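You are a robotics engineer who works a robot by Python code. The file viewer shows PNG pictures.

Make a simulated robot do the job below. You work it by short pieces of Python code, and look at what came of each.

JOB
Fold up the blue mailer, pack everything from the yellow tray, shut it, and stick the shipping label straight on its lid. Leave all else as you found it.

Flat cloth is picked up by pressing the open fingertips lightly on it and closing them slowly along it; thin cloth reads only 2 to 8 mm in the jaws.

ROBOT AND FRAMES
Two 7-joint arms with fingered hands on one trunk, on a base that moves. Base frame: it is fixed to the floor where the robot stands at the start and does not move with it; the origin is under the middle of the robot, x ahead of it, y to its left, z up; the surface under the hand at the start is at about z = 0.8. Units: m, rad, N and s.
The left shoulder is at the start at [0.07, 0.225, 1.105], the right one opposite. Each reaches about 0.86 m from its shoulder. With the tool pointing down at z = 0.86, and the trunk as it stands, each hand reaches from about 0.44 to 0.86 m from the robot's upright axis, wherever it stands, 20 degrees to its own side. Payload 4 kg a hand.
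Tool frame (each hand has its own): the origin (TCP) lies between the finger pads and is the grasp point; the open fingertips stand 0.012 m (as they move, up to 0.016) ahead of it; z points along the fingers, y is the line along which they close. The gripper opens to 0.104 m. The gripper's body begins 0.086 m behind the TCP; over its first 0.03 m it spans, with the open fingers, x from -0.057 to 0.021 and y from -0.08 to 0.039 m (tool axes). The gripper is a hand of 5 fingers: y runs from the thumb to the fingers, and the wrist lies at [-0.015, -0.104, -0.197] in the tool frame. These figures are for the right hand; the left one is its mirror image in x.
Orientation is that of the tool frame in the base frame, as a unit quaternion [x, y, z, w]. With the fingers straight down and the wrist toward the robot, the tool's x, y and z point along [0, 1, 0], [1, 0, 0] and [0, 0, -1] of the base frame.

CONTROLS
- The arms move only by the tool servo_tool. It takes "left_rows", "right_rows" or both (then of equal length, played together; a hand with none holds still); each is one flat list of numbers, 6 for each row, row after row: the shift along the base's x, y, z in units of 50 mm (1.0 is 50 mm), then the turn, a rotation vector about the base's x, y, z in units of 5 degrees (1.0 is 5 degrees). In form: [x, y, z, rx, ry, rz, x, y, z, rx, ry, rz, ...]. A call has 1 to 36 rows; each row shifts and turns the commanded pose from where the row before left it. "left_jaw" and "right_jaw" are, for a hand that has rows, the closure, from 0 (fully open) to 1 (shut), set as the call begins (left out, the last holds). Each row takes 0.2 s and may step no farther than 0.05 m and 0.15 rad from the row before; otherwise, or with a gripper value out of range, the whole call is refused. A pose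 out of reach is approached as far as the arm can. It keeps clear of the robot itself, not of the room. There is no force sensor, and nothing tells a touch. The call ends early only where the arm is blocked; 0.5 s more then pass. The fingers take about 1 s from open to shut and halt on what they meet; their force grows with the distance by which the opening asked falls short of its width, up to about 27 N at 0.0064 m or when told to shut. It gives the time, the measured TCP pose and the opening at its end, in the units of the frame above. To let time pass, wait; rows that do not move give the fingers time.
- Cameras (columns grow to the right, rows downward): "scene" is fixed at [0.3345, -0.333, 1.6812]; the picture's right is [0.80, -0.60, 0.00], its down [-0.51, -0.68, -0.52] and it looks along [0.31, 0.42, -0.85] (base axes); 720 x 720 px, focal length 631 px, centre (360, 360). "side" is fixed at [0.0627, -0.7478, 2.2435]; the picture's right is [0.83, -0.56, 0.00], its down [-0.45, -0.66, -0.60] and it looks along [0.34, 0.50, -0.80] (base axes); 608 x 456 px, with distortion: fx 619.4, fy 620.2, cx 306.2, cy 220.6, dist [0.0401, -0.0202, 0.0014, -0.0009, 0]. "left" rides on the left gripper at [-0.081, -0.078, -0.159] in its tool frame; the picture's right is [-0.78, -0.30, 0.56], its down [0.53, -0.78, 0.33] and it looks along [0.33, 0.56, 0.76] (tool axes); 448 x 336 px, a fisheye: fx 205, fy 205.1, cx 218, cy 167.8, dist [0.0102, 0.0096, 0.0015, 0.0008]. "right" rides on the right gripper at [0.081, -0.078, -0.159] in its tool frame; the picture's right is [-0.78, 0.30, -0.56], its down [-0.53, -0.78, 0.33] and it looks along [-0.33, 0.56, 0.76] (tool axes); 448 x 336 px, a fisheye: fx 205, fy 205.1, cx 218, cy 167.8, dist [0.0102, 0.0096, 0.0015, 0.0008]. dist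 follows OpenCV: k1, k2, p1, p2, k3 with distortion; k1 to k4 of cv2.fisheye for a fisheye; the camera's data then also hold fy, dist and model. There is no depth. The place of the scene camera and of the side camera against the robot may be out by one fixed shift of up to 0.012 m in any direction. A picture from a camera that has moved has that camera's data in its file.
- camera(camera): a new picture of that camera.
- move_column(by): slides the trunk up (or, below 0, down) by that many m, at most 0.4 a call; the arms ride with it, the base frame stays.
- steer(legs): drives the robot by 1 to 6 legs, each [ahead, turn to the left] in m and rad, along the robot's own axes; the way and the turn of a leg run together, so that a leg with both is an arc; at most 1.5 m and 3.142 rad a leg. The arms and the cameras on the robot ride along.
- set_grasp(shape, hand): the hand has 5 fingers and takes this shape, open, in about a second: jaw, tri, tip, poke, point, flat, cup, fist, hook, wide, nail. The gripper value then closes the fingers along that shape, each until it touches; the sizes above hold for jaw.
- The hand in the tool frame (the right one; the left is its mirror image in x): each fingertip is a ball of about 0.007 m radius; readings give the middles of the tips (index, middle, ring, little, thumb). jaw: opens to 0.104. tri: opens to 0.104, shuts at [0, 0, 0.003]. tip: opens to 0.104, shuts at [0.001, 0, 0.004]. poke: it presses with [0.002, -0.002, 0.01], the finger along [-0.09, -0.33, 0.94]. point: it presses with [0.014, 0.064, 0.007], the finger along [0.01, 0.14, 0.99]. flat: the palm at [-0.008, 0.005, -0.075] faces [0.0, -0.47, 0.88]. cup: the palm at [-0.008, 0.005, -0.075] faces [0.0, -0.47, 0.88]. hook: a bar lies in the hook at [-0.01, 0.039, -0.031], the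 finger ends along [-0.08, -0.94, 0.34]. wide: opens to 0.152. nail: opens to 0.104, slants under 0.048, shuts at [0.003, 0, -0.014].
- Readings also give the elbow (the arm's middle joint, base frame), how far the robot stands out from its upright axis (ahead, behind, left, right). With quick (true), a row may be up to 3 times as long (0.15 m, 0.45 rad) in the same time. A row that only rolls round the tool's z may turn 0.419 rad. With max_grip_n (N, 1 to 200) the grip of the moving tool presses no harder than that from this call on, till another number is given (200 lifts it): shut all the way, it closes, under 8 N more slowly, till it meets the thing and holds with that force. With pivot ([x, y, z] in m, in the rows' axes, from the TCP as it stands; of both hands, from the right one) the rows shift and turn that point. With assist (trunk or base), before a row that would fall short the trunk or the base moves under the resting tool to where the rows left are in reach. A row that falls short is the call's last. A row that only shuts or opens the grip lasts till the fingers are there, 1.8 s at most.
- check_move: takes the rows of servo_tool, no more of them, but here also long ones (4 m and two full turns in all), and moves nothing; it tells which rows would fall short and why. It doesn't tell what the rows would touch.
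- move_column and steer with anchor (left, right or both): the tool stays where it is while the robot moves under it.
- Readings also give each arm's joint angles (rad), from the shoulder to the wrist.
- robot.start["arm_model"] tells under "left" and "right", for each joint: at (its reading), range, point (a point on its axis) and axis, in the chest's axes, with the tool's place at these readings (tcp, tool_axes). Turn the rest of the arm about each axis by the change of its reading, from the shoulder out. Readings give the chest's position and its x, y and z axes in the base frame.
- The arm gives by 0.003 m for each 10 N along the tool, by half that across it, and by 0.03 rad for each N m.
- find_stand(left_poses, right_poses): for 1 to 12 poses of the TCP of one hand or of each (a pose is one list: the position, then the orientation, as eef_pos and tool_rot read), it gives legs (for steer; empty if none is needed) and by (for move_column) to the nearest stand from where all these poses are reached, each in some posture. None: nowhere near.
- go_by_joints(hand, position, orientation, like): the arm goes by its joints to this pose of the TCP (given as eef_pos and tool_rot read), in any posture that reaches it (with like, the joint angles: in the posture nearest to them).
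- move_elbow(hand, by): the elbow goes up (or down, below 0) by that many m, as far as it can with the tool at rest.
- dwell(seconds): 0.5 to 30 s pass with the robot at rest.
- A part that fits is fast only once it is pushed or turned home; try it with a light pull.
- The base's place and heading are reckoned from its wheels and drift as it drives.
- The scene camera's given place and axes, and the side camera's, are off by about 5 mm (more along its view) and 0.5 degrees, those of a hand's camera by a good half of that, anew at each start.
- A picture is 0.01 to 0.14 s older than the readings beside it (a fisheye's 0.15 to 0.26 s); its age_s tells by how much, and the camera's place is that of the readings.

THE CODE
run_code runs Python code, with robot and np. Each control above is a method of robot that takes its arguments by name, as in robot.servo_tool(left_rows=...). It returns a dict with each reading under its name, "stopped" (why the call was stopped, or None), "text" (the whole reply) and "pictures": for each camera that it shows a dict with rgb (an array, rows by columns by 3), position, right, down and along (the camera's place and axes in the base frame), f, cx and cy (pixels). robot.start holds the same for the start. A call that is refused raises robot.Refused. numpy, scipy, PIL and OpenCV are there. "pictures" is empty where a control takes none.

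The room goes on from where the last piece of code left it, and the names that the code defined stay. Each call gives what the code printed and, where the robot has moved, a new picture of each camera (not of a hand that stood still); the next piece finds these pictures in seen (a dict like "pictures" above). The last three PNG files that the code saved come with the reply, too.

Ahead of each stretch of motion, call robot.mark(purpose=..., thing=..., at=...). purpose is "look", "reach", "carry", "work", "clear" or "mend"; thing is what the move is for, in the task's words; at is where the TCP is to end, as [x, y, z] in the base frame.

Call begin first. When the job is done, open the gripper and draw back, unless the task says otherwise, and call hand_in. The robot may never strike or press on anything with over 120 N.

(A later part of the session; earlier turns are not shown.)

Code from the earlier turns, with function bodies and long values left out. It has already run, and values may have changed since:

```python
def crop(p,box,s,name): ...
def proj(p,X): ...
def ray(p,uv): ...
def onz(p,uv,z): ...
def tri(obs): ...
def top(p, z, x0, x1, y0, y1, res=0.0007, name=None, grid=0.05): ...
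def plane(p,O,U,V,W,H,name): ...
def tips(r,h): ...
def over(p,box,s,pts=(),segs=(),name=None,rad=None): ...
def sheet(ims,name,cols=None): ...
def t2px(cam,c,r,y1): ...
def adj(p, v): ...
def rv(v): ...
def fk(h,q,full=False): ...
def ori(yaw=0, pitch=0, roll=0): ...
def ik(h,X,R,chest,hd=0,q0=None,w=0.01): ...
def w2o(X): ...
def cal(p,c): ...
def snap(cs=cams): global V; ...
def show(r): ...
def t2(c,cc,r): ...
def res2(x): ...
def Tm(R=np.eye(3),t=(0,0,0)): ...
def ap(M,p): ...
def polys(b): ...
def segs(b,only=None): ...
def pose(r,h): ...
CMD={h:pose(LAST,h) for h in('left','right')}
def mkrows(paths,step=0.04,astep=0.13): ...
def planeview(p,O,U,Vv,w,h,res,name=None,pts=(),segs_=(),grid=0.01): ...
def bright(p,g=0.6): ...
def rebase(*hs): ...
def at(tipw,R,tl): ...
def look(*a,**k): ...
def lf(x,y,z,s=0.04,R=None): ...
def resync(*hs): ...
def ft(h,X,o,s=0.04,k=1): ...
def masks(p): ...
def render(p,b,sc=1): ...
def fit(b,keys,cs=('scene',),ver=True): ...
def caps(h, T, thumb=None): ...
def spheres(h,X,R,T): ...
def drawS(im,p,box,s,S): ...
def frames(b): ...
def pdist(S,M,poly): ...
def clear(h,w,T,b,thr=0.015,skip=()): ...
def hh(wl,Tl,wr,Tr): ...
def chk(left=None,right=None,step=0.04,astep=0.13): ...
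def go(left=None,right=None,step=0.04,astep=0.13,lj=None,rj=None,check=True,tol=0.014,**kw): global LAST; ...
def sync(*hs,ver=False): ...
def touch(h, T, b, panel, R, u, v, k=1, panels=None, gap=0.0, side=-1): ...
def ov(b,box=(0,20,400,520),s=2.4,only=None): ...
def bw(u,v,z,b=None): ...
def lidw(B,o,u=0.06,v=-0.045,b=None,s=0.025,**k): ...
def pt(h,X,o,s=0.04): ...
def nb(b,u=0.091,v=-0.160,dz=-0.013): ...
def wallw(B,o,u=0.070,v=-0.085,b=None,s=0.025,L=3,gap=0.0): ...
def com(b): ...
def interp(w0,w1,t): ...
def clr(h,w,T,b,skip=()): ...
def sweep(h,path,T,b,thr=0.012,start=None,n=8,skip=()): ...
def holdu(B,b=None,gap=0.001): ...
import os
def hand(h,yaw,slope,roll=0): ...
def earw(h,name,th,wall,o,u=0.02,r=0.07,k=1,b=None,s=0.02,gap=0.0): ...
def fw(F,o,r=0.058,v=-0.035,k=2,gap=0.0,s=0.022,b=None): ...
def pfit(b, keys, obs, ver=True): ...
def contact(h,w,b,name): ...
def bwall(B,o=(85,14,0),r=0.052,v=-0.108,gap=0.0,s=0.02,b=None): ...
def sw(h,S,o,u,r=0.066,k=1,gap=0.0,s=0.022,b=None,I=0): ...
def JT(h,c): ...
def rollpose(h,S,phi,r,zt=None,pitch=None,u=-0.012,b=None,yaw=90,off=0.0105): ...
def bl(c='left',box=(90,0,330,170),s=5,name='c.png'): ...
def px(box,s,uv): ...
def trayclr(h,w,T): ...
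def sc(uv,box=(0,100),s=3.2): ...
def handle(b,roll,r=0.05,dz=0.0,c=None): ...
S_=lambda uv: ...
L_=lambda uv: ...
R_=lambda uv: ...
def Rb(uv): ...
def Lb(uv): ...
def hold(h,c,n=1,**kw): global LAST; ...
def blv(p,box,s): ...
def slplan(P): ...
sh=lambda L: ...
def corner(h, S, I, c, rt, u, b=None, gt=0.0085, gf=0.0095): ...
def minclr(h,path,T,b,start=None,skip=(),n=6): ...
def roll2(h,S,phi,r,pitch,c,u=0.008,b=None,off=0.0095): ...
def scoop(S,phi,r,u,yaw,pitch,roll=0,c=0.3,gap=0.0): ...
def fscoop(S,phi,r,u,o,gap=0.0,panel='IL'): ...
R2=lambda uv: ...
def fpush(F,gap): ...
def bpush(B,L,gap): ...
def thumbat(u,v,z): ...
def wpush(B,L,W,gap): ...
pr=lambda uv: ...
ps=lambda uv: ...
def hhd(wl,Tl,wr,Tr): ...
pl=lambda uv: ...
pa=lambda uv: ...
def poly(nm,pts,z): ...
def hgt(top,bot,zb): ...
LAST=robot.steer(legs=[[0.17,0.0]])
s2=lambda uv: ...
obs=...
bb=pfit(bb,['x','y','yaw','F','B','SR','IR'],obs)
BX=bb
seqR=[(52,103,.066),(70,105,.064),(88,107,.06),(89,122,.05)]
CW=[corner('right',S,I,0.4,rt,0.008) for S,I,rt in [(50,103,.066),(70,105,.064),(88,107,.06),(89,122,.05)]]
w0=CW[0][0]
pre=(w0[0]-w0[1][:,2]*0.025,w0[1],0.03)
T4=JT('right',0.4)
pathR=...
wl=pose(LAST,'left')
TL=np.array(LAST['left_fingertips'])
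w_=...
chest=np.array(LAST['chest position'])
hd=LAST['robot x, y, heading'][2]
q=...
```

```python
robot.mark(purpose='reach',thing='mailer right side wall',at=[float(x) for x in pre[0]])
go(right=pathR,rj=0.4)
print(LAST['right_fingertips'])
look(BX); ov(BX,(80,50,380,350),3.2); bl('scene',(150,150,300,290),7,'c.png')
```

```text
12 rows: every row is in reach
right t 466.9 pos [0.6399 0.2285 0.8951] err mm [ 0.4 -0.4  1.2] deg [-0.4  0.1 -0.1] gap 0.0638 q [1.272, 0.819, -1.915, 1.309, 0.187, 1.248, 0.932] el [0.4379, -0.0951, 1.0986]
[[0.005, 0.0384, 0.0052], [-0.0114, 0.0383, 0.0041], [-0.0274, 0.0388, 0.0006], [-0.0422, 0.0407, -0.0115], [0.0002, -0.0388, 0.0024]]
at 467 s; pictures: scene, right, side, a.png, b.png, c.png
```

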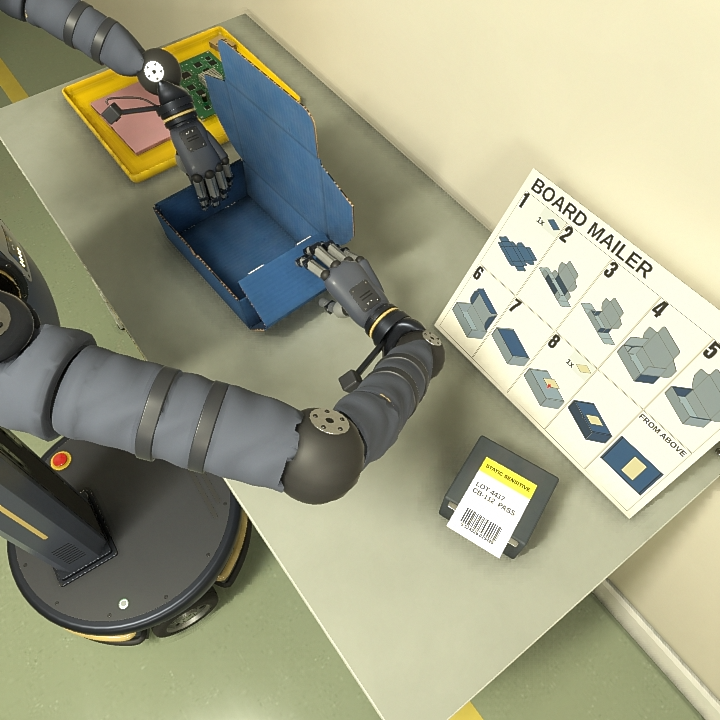

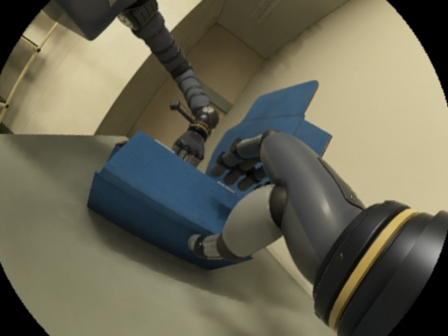

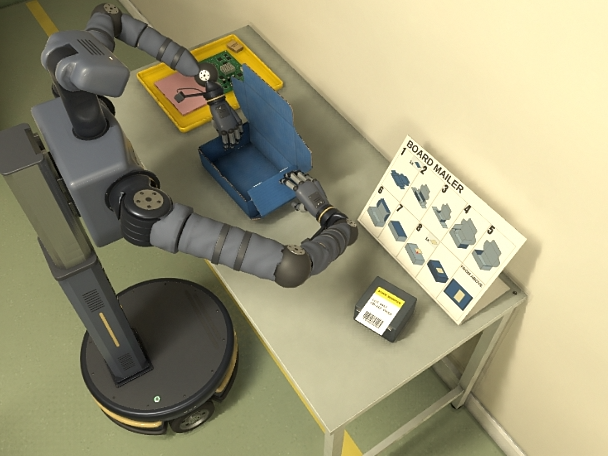

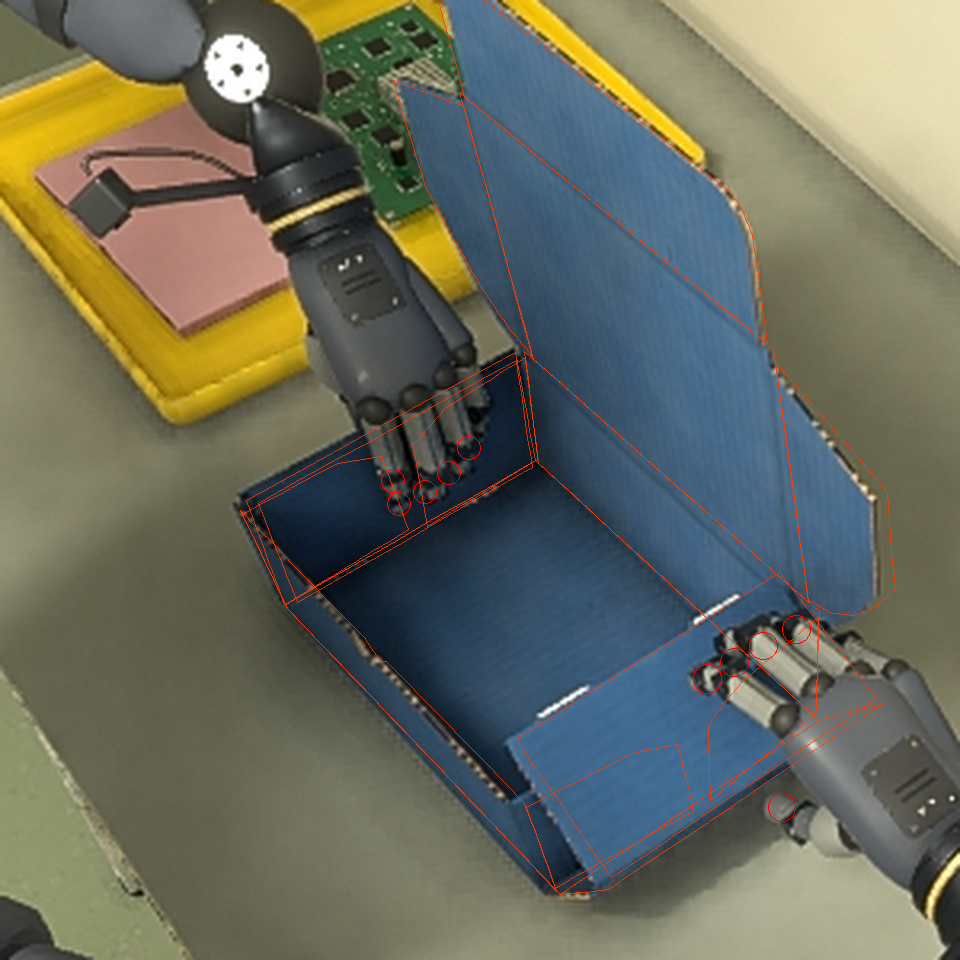

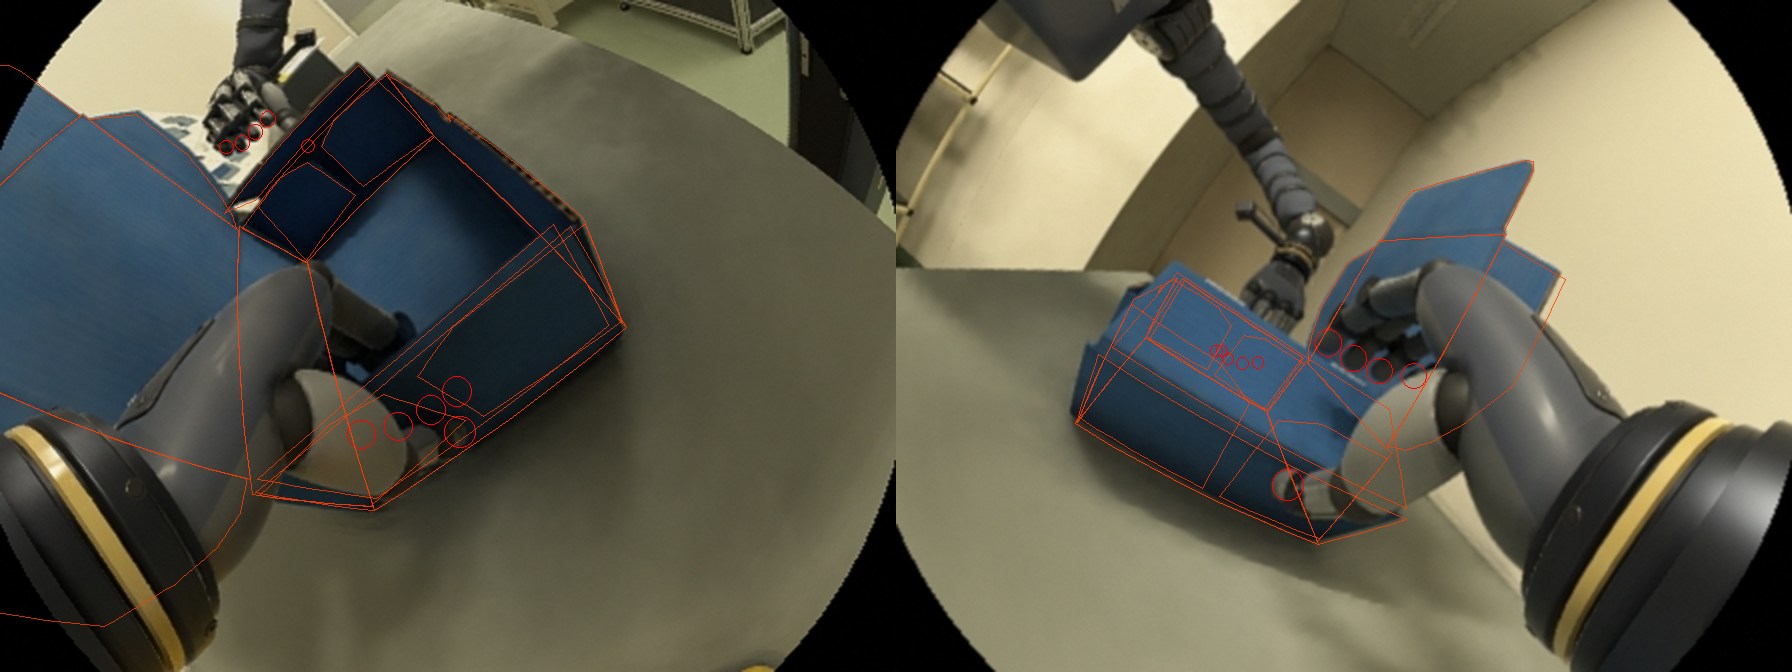

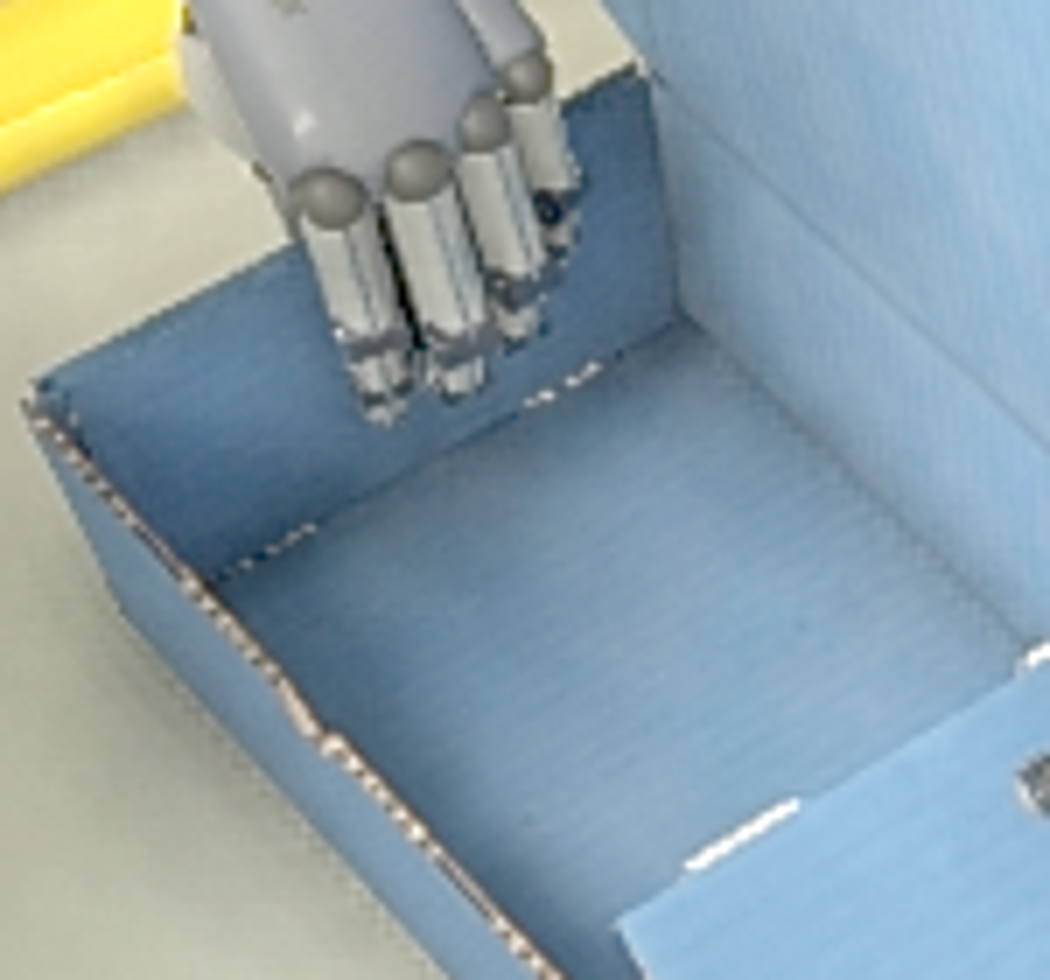

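```python
obs=[('scene','IR',(-0.086,0),s2((597,886))),('scene','IR',(-0.0835,-0.082),s2((506,743))),('scene','IR',(0.0835,-0.082),s2((770,580))),
 ('scene','F',(-0.082,-0.1315),s2((511,805))),('scene','floor',(-0.0896,-0.1345),s2((548,892))),('scene','WR',(0.075,-0.075),s2((878,594))),('scene','WR',(0.143,-0.075),s2((872,496))),('scene','WL',(0.143,0.075),s2((396,78))),
 ('scene','F',(-0.082,0.1315),s2((235,503))),
 ('left','floor',(-0.0896,0.1345),Lb((620,328))),('left','F',(-0.082,0.1315),Lb((578,214))),('left','F',(-0.082,-0.1315),Lb((388,70))),
 ('right','IR',(-0.0835,-0.082),Rb((1176,261))),('right','SR',(-0.0896,-0.0845),Rb((1086,344))),('right','floor',(-0.0896,-0.1345),Rb((1071,414))),('right','floor',(0.0896,-0.1345),Rb((1316,538))),('right','SR',(0.0896,-0.0845),Rb((1402,520)))]
bb=pfit(BX,['x','y','yaw','F','B','SR','IR'],obs)
ov(bb,(80,50,380,350),3.2)
```

```text
{'x': 0.6124, 'y': 0.4097, 'yaw': 3.994, 'F': 86.4885, 'B': 86.7099, 'SR': 49.8651, 'IR': 100.9369} [ 0.8 -0.7  0.5 -0.6  2.2 -0.9  1.4  0.7  0.7  2.1  2.6  2.2  1.6  2.3 -0.2  1.6  1.6  1.7  3.8  0.8  3.1  3.6  0.4 -0.3 -1.   0.5  0.7  0.8 -1.   2.2 -1.6
  3.  -1.2 -1. ]
at 467 s; pictures: a.png, b.png
```

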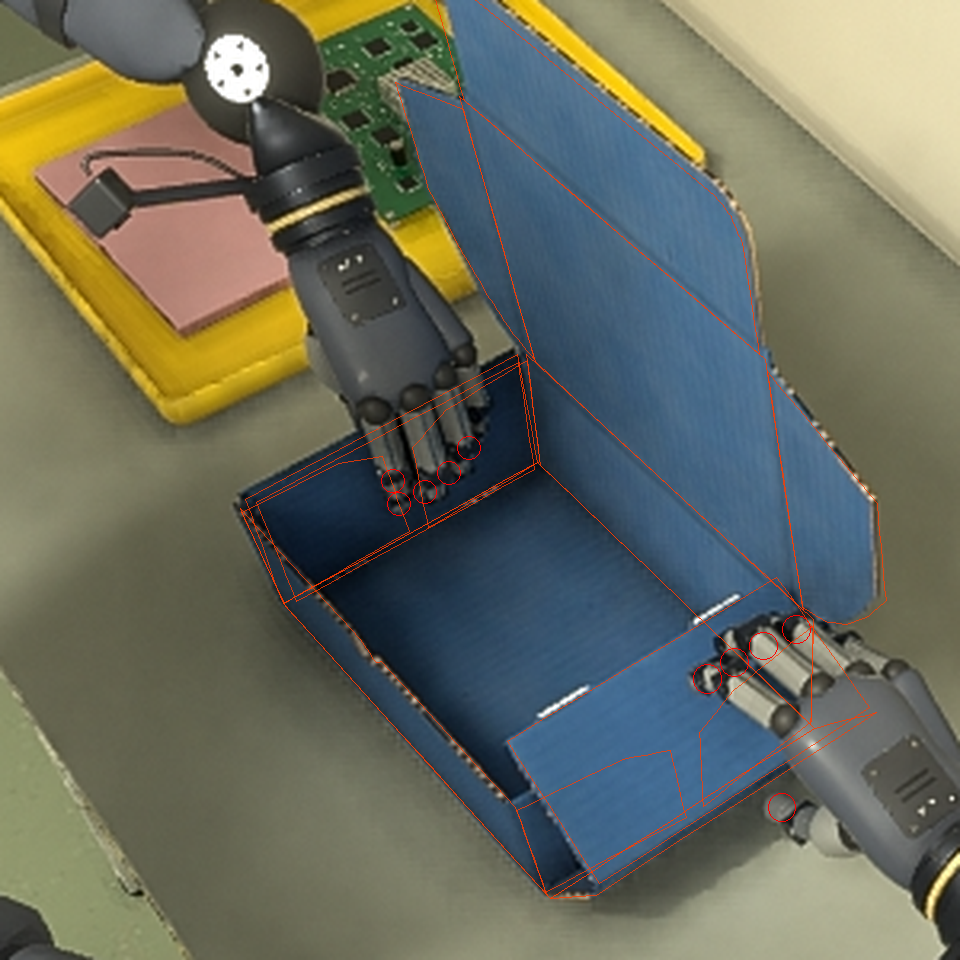

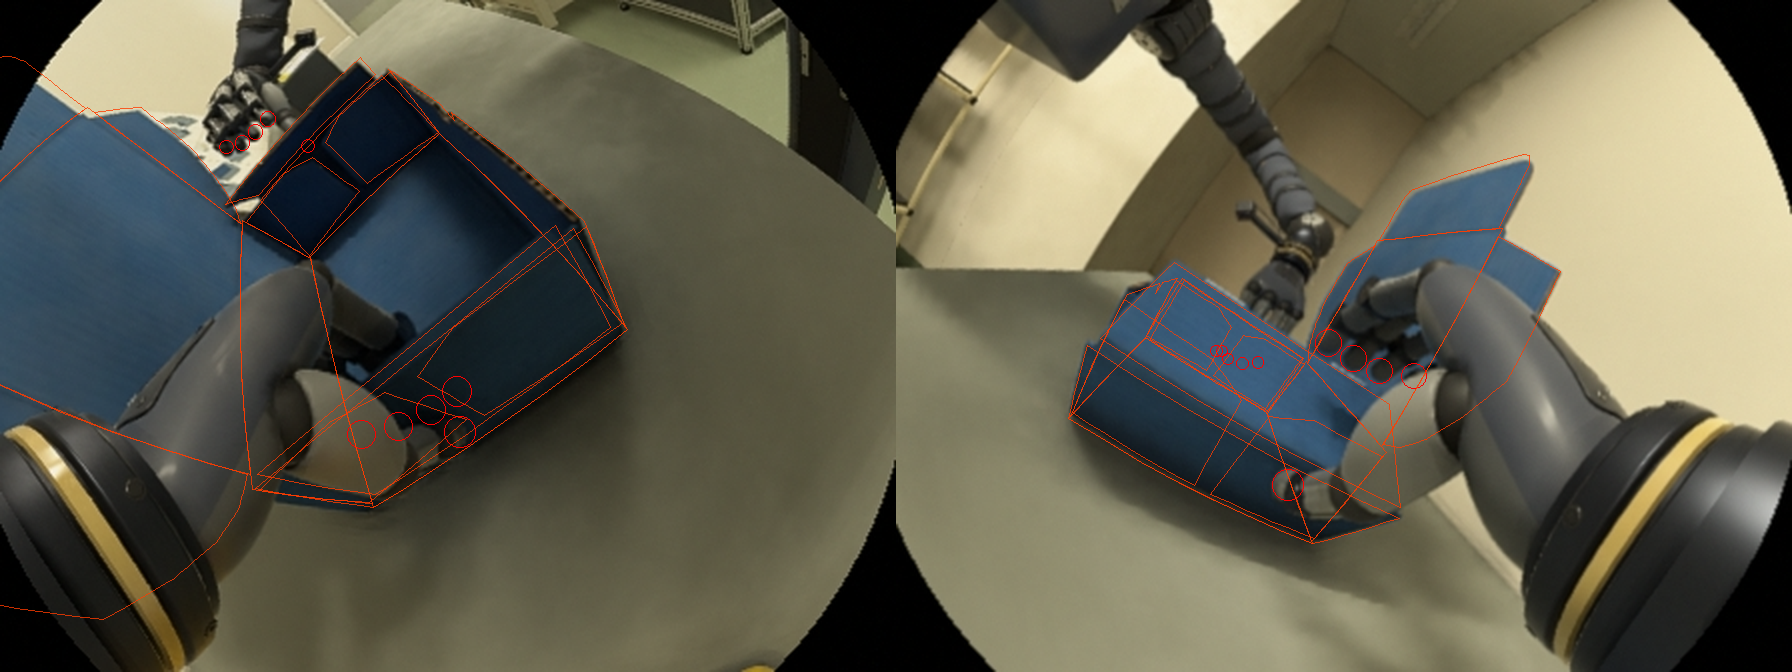

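```python
BX=bb
CW=[corner('right',S,I,0.4,rt,0.006) for S,I,rt in [(50,101,.066),(70,103,.064),(89,105,.06),(90,122,.05)]]
robot.mark(purpose='work',thing='mailer right side wall',at=[float(x) for x in CW[3][0][0]])
go(right=[c[0] for c in CW[:3]])
print(LAST['right_fingertips'])
look(CW[2][1]); ov(CW[2][1],(80,50,380,350),3.2); os.remove('c.png')
```

```text
8 rows: every row is in reach
right t 469.0 pos [0.6247 0.3025 0.8748] err mm [-1.2 -0.2 -0.8] deg [-0.1 -0.  -0.3] gap 0.065 q [1.73, 0.639, -2.271, 1.705, -0.117, 0.559, 1.351] el [0.4894, -0.0539, 1.2056]
[[0.0053, 0.0387, 0.0037], [-0.0114, 0.0383, 0.0041], [-0.0277, 0.0381, 0.0016], [-0.0422, 0.0407, -0.0115], [-0.0003, -0.0448, 0.0028]]
at 469 s; pictures: scene, right, side, a.png, b.png
```

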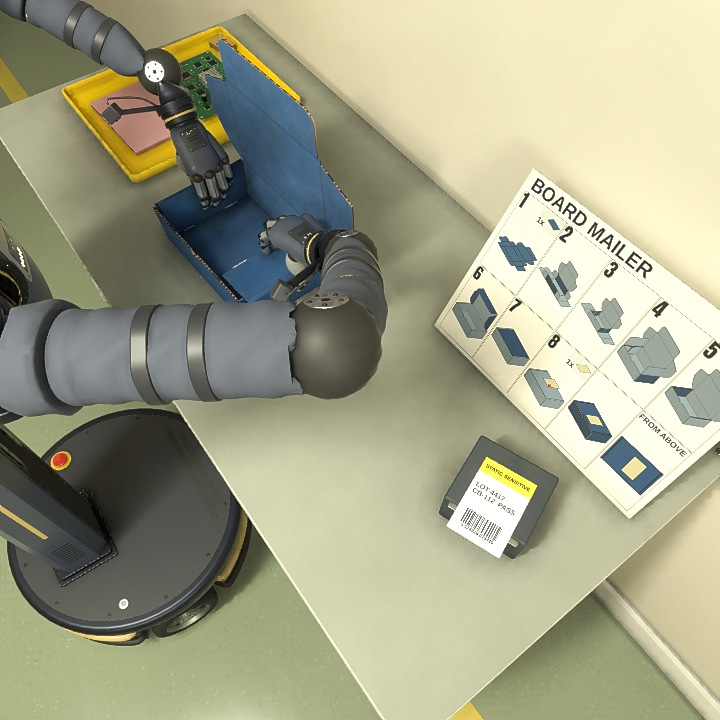

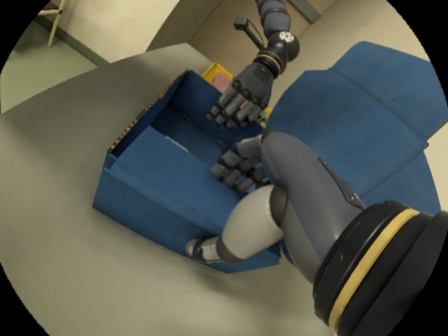

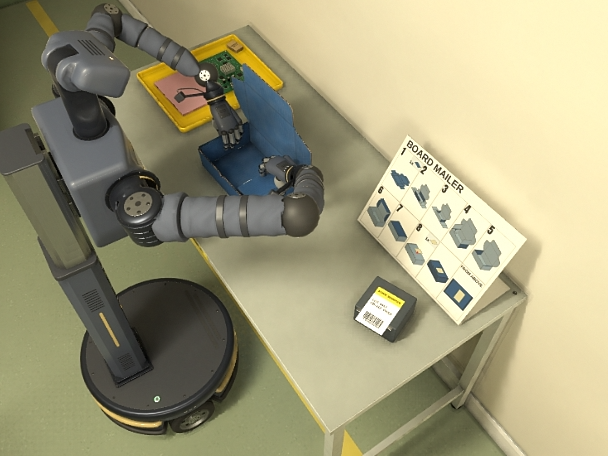

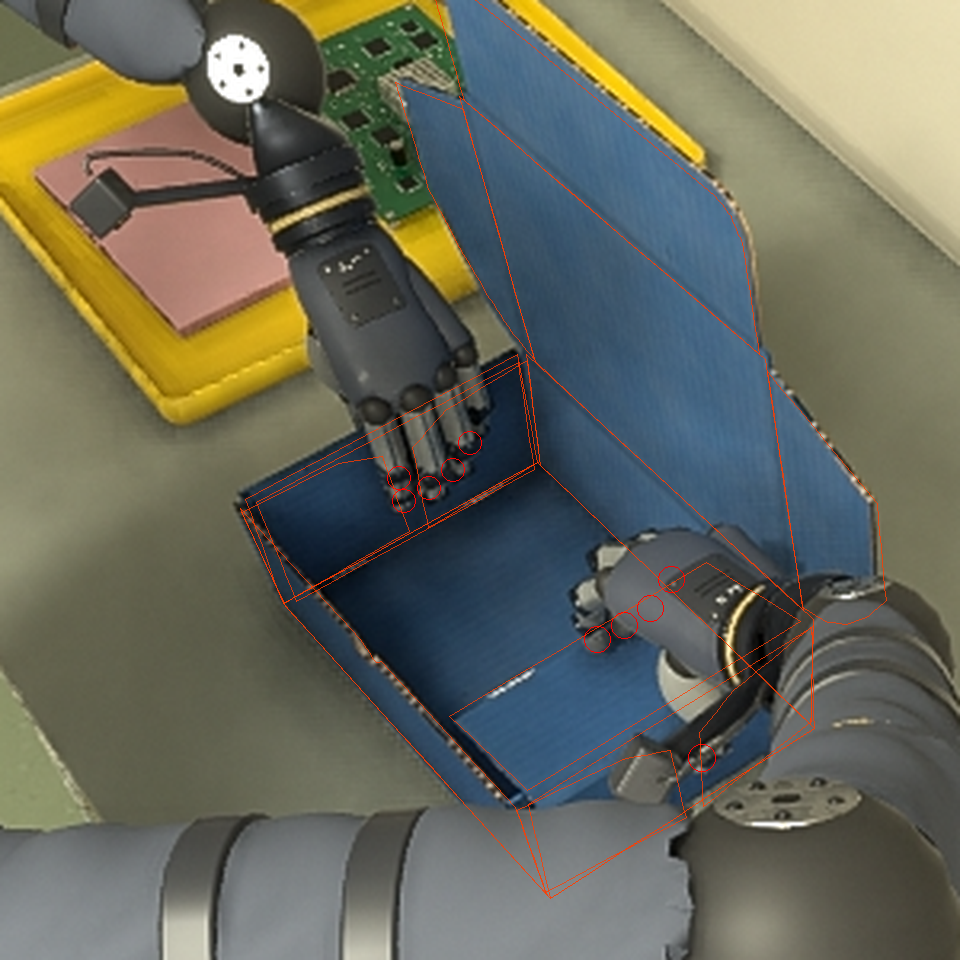

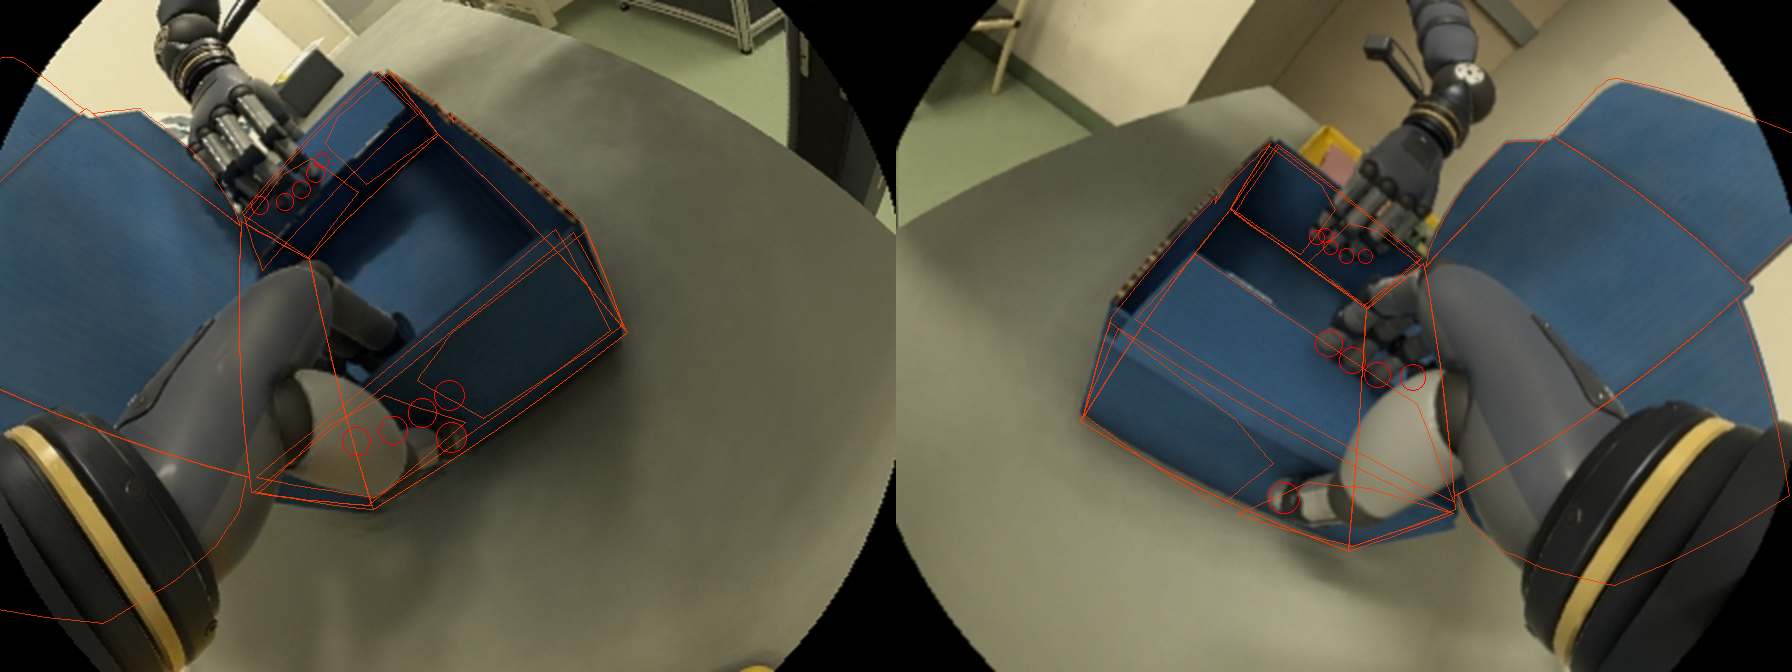

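```python
bl('left',(100,20,240,150),8,'b.png'); bl('right',(80,110,300,290),5,'c.png')
obs=[('right','SR',(-0.0896,-0.0845),Rb((1107,332))),('right','SR',(0.0896,-0.0845),Rb((1452,528))),('right','IR',(-0.0835,-0.082),Rb((1198,253))),('left','IR',(-0.0835,-0.082),Lb((407,104))),('scene','IR',(-0.0835,-0.082),s2((455,716)))]
b2=pfit(CW[2][1],['SR','IR'],obs)
```

```text
{'SR': 84.7249, 'IR': 104.5918} [ 1.8  3.9  0.6 -1.7 -0.3 -0.9  1.1  1.  -0.7 -0.5]
at 469 s; pictures: b.png, c.png
```

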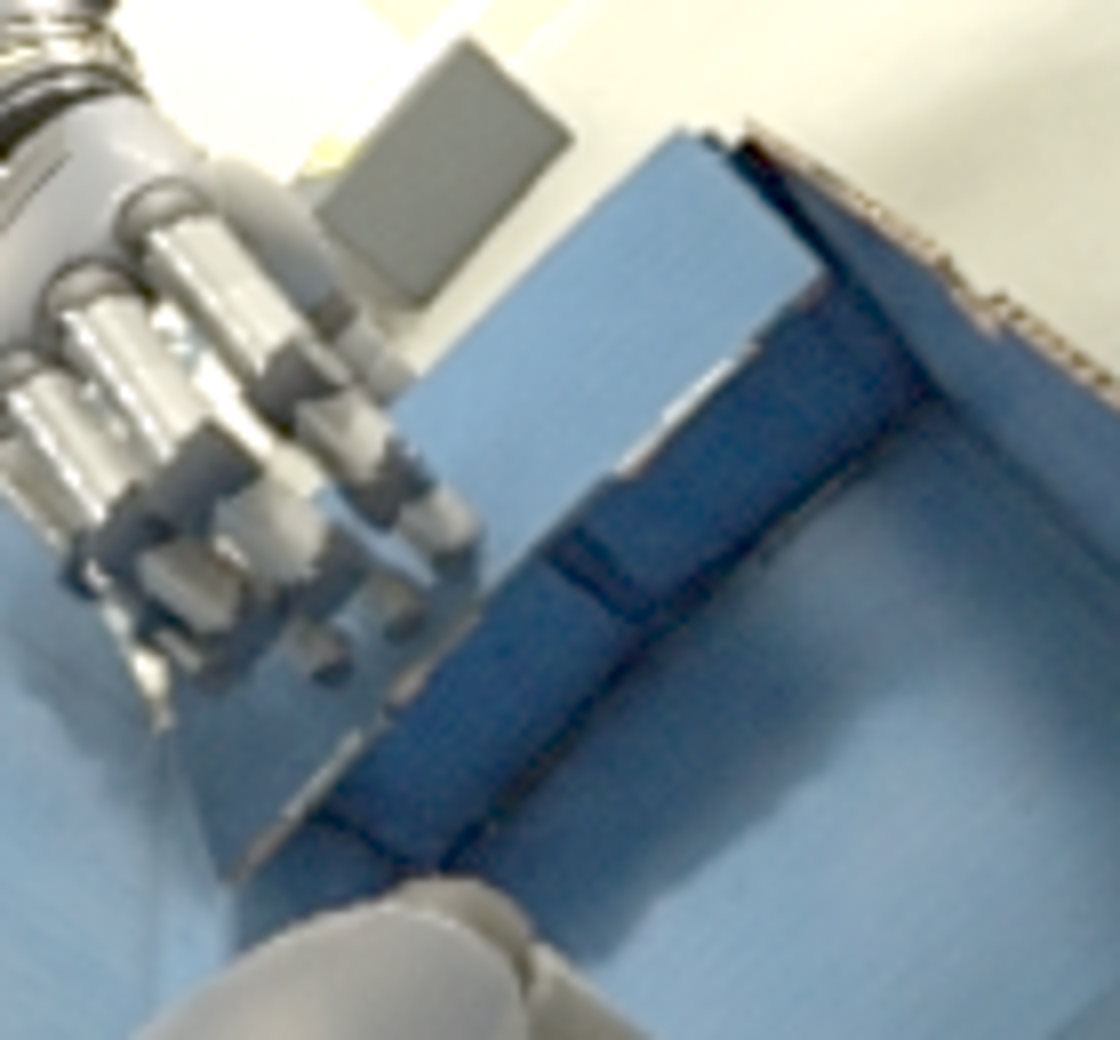

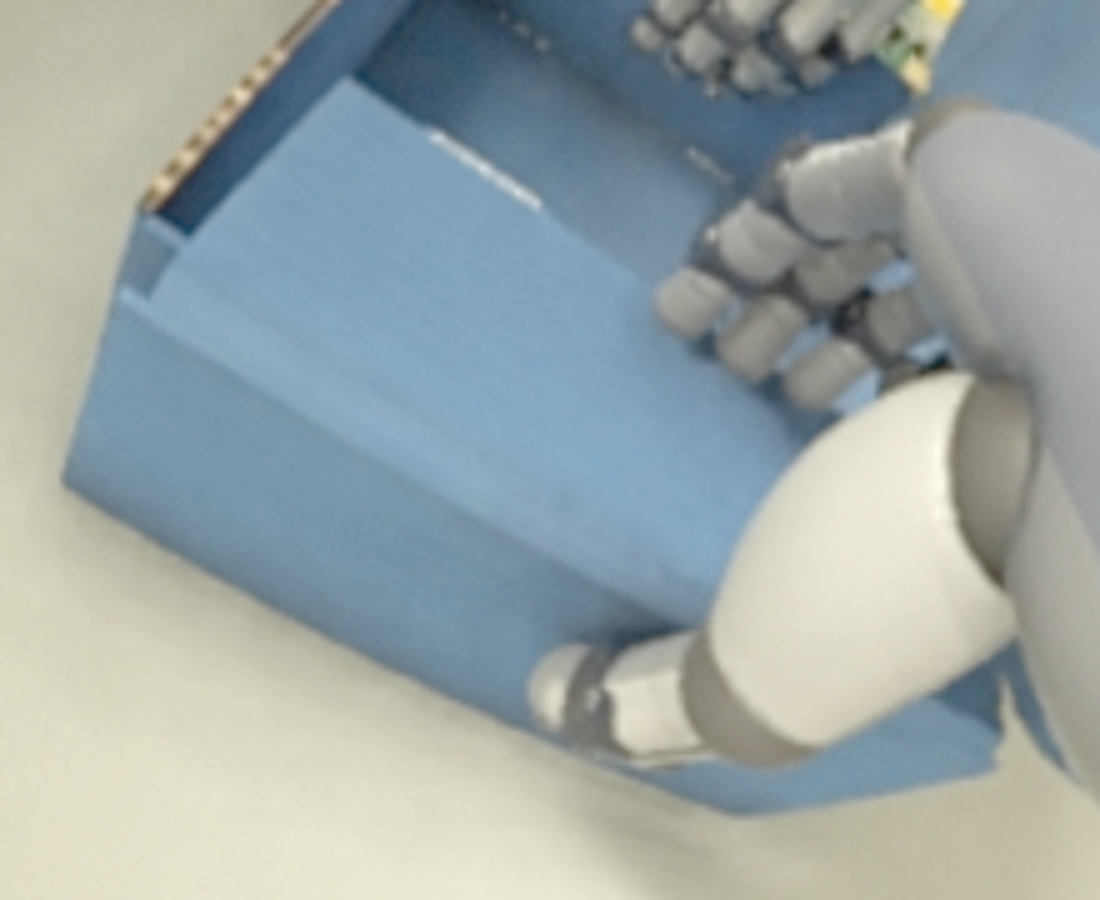

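```python
Rf=ori(BX['yaw']+90,3)
wE=(bw(0.006,-0.1375,0.838),Rf,0.002)
wM=(bw(0.006,-0.113,0.846),ori(BX['yaw']+90,5),0.003)
print(CW[3][0][0],wM[0],wE[0])
go(right=[CW[3][0]])
print(LAST['right_fingertips'])
go(right=[wM,wE],rj=1.0,max_grip_n=200)
print(LAST['right_fingertips'])
hold('right',1.0,2)
b2=dict(BX,SR=90,IR=180,EFR=90,EBR=90)
look(b2); ov(b2,(80,50,380,350),3.2); bl('left',(100,20,240,150),8,'c.png')
```

```text
[0.6256 0.3058 0.859 ] [0.6262 0.2974 0.846 ] [0.6279 0.2729 0.838 ]
2 rows: every row is in reach
right t 470.1 pos [0.6256 0.3055 0.8583] err mm [-0.  -0.3 -0.7] deg [-0.3  0.1 -0.2] gap 0.0612 q [1.845, 0.485, -2.412, 1.723, -0.164, 0.457, 1.489] el [0.5071, -0.012, 1.2409]
[[0.0053, 0.0387, 0.0037], [-0.0103, 0.0391, 0.0039], [-0.0277, 0.0381, 0.0016], [-0.0423, 0.0404, -0.0122], [0.0002, -0.0392, 0.0027]]
19 rows: every row is in reach
right t 474.4 pos [0.6268 0.2778 0.8418] err mm [-1.1  4.9  3.8] deg [ 0.2 -0.1  0.7] gap 0.0082 q [1.806, 0.541, -2.372, 1.714, -0.438, 0.497, 1.677] el [0.5028, -0.0296, 1.2273]
[[0.0035, 0.0102, 0.0033], [-0.0125, 0.0109, 0.0031], [-0.0271, 0.0115, -0.0008], [-0.0435, 0.0106, -0.012], [0.0001, -0.008, 0.0008]]
t 474.9 None [0.6261, 0.2767, 0.8412] 0.0082 [[0.0046, 0.0097, 0.0035], [-0.0125, 0.0109, 0.0031], [-0.0271, 0.0115, -0.0008], [-0.0429, 0.0106, -0.0113], [0.0001, -0.008, 0.0008]]
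at 475 s; pictures: scene, right, side, a.png, b.png, c.png
```

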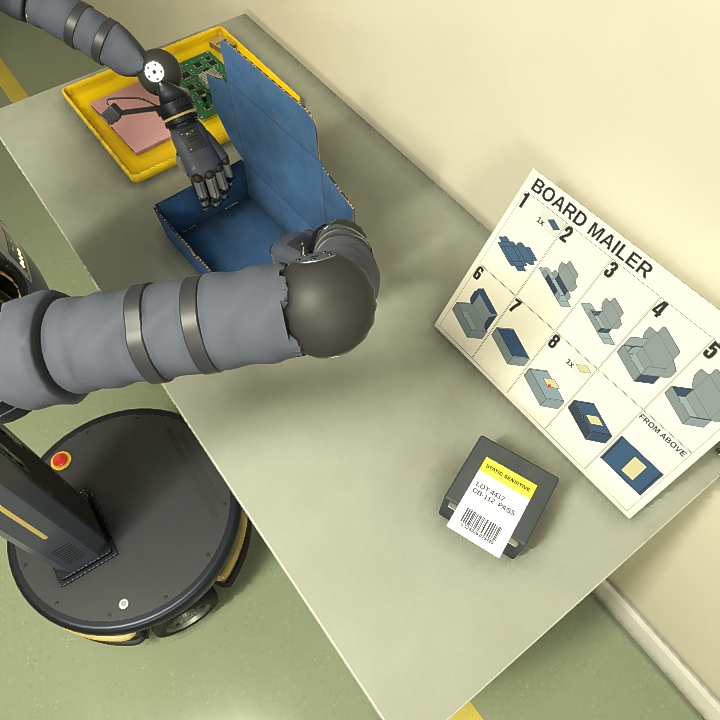

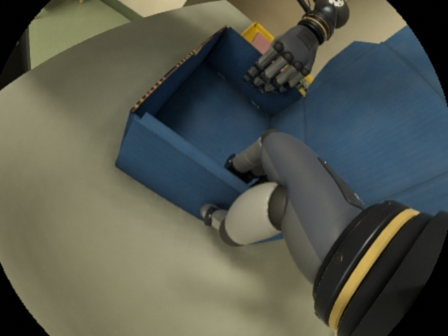

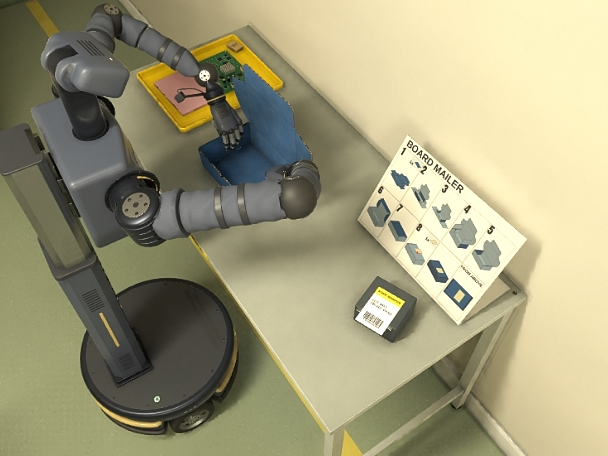

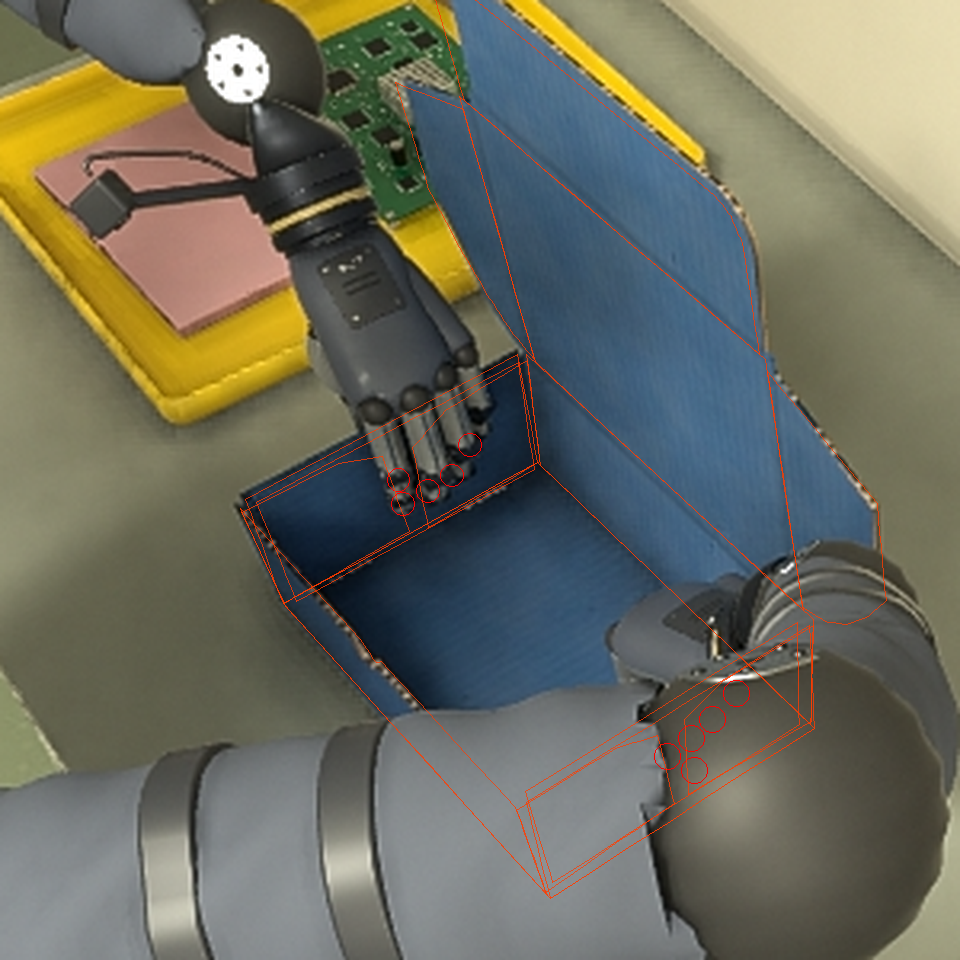

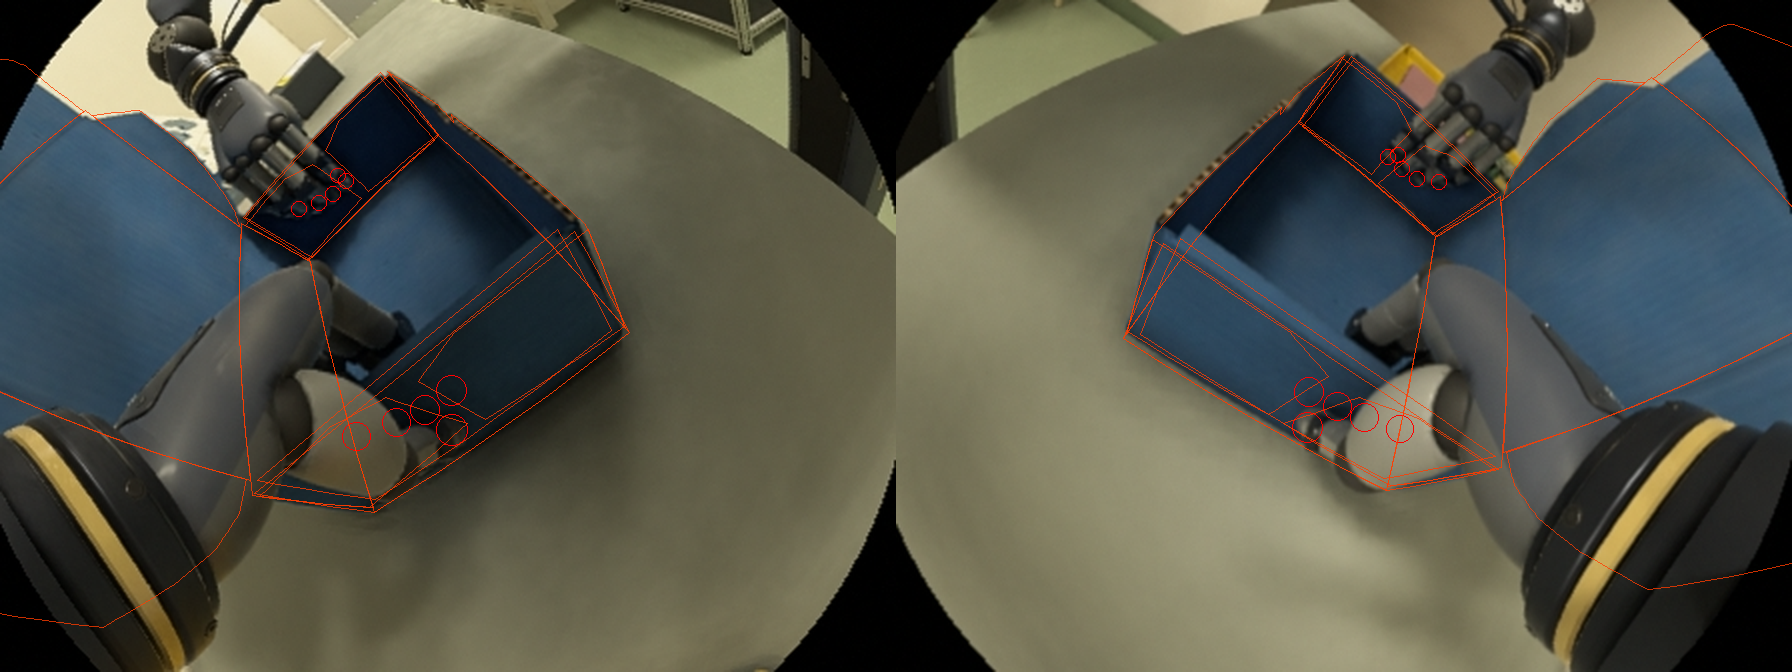

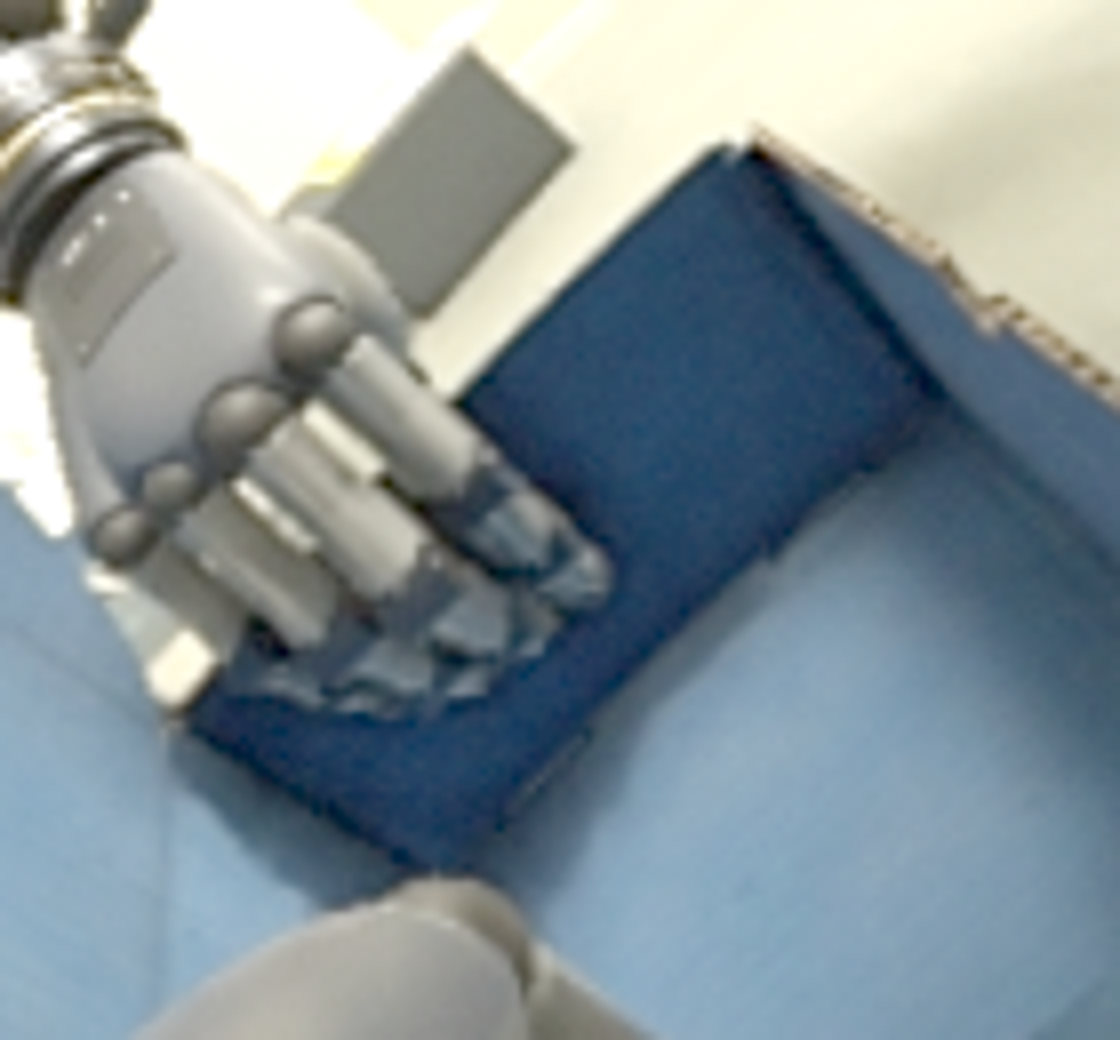

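```python
bl('right',(100,80,260,220),8,'c.png')
pl=lambda uv:px((100,20),8,uv)
print(np.round(tips(LAST,'right'),4))
```

```text
[[0.6207 0.2862 0.8383]
 [0.6377 0.2887 0.8387]
 [0.6522 0.2903 0.8426]
 [0.6681 0.29   0.853 ]
 [0.6266 0.2688 0.8399]]
at 475 s; pictures: c.png
```

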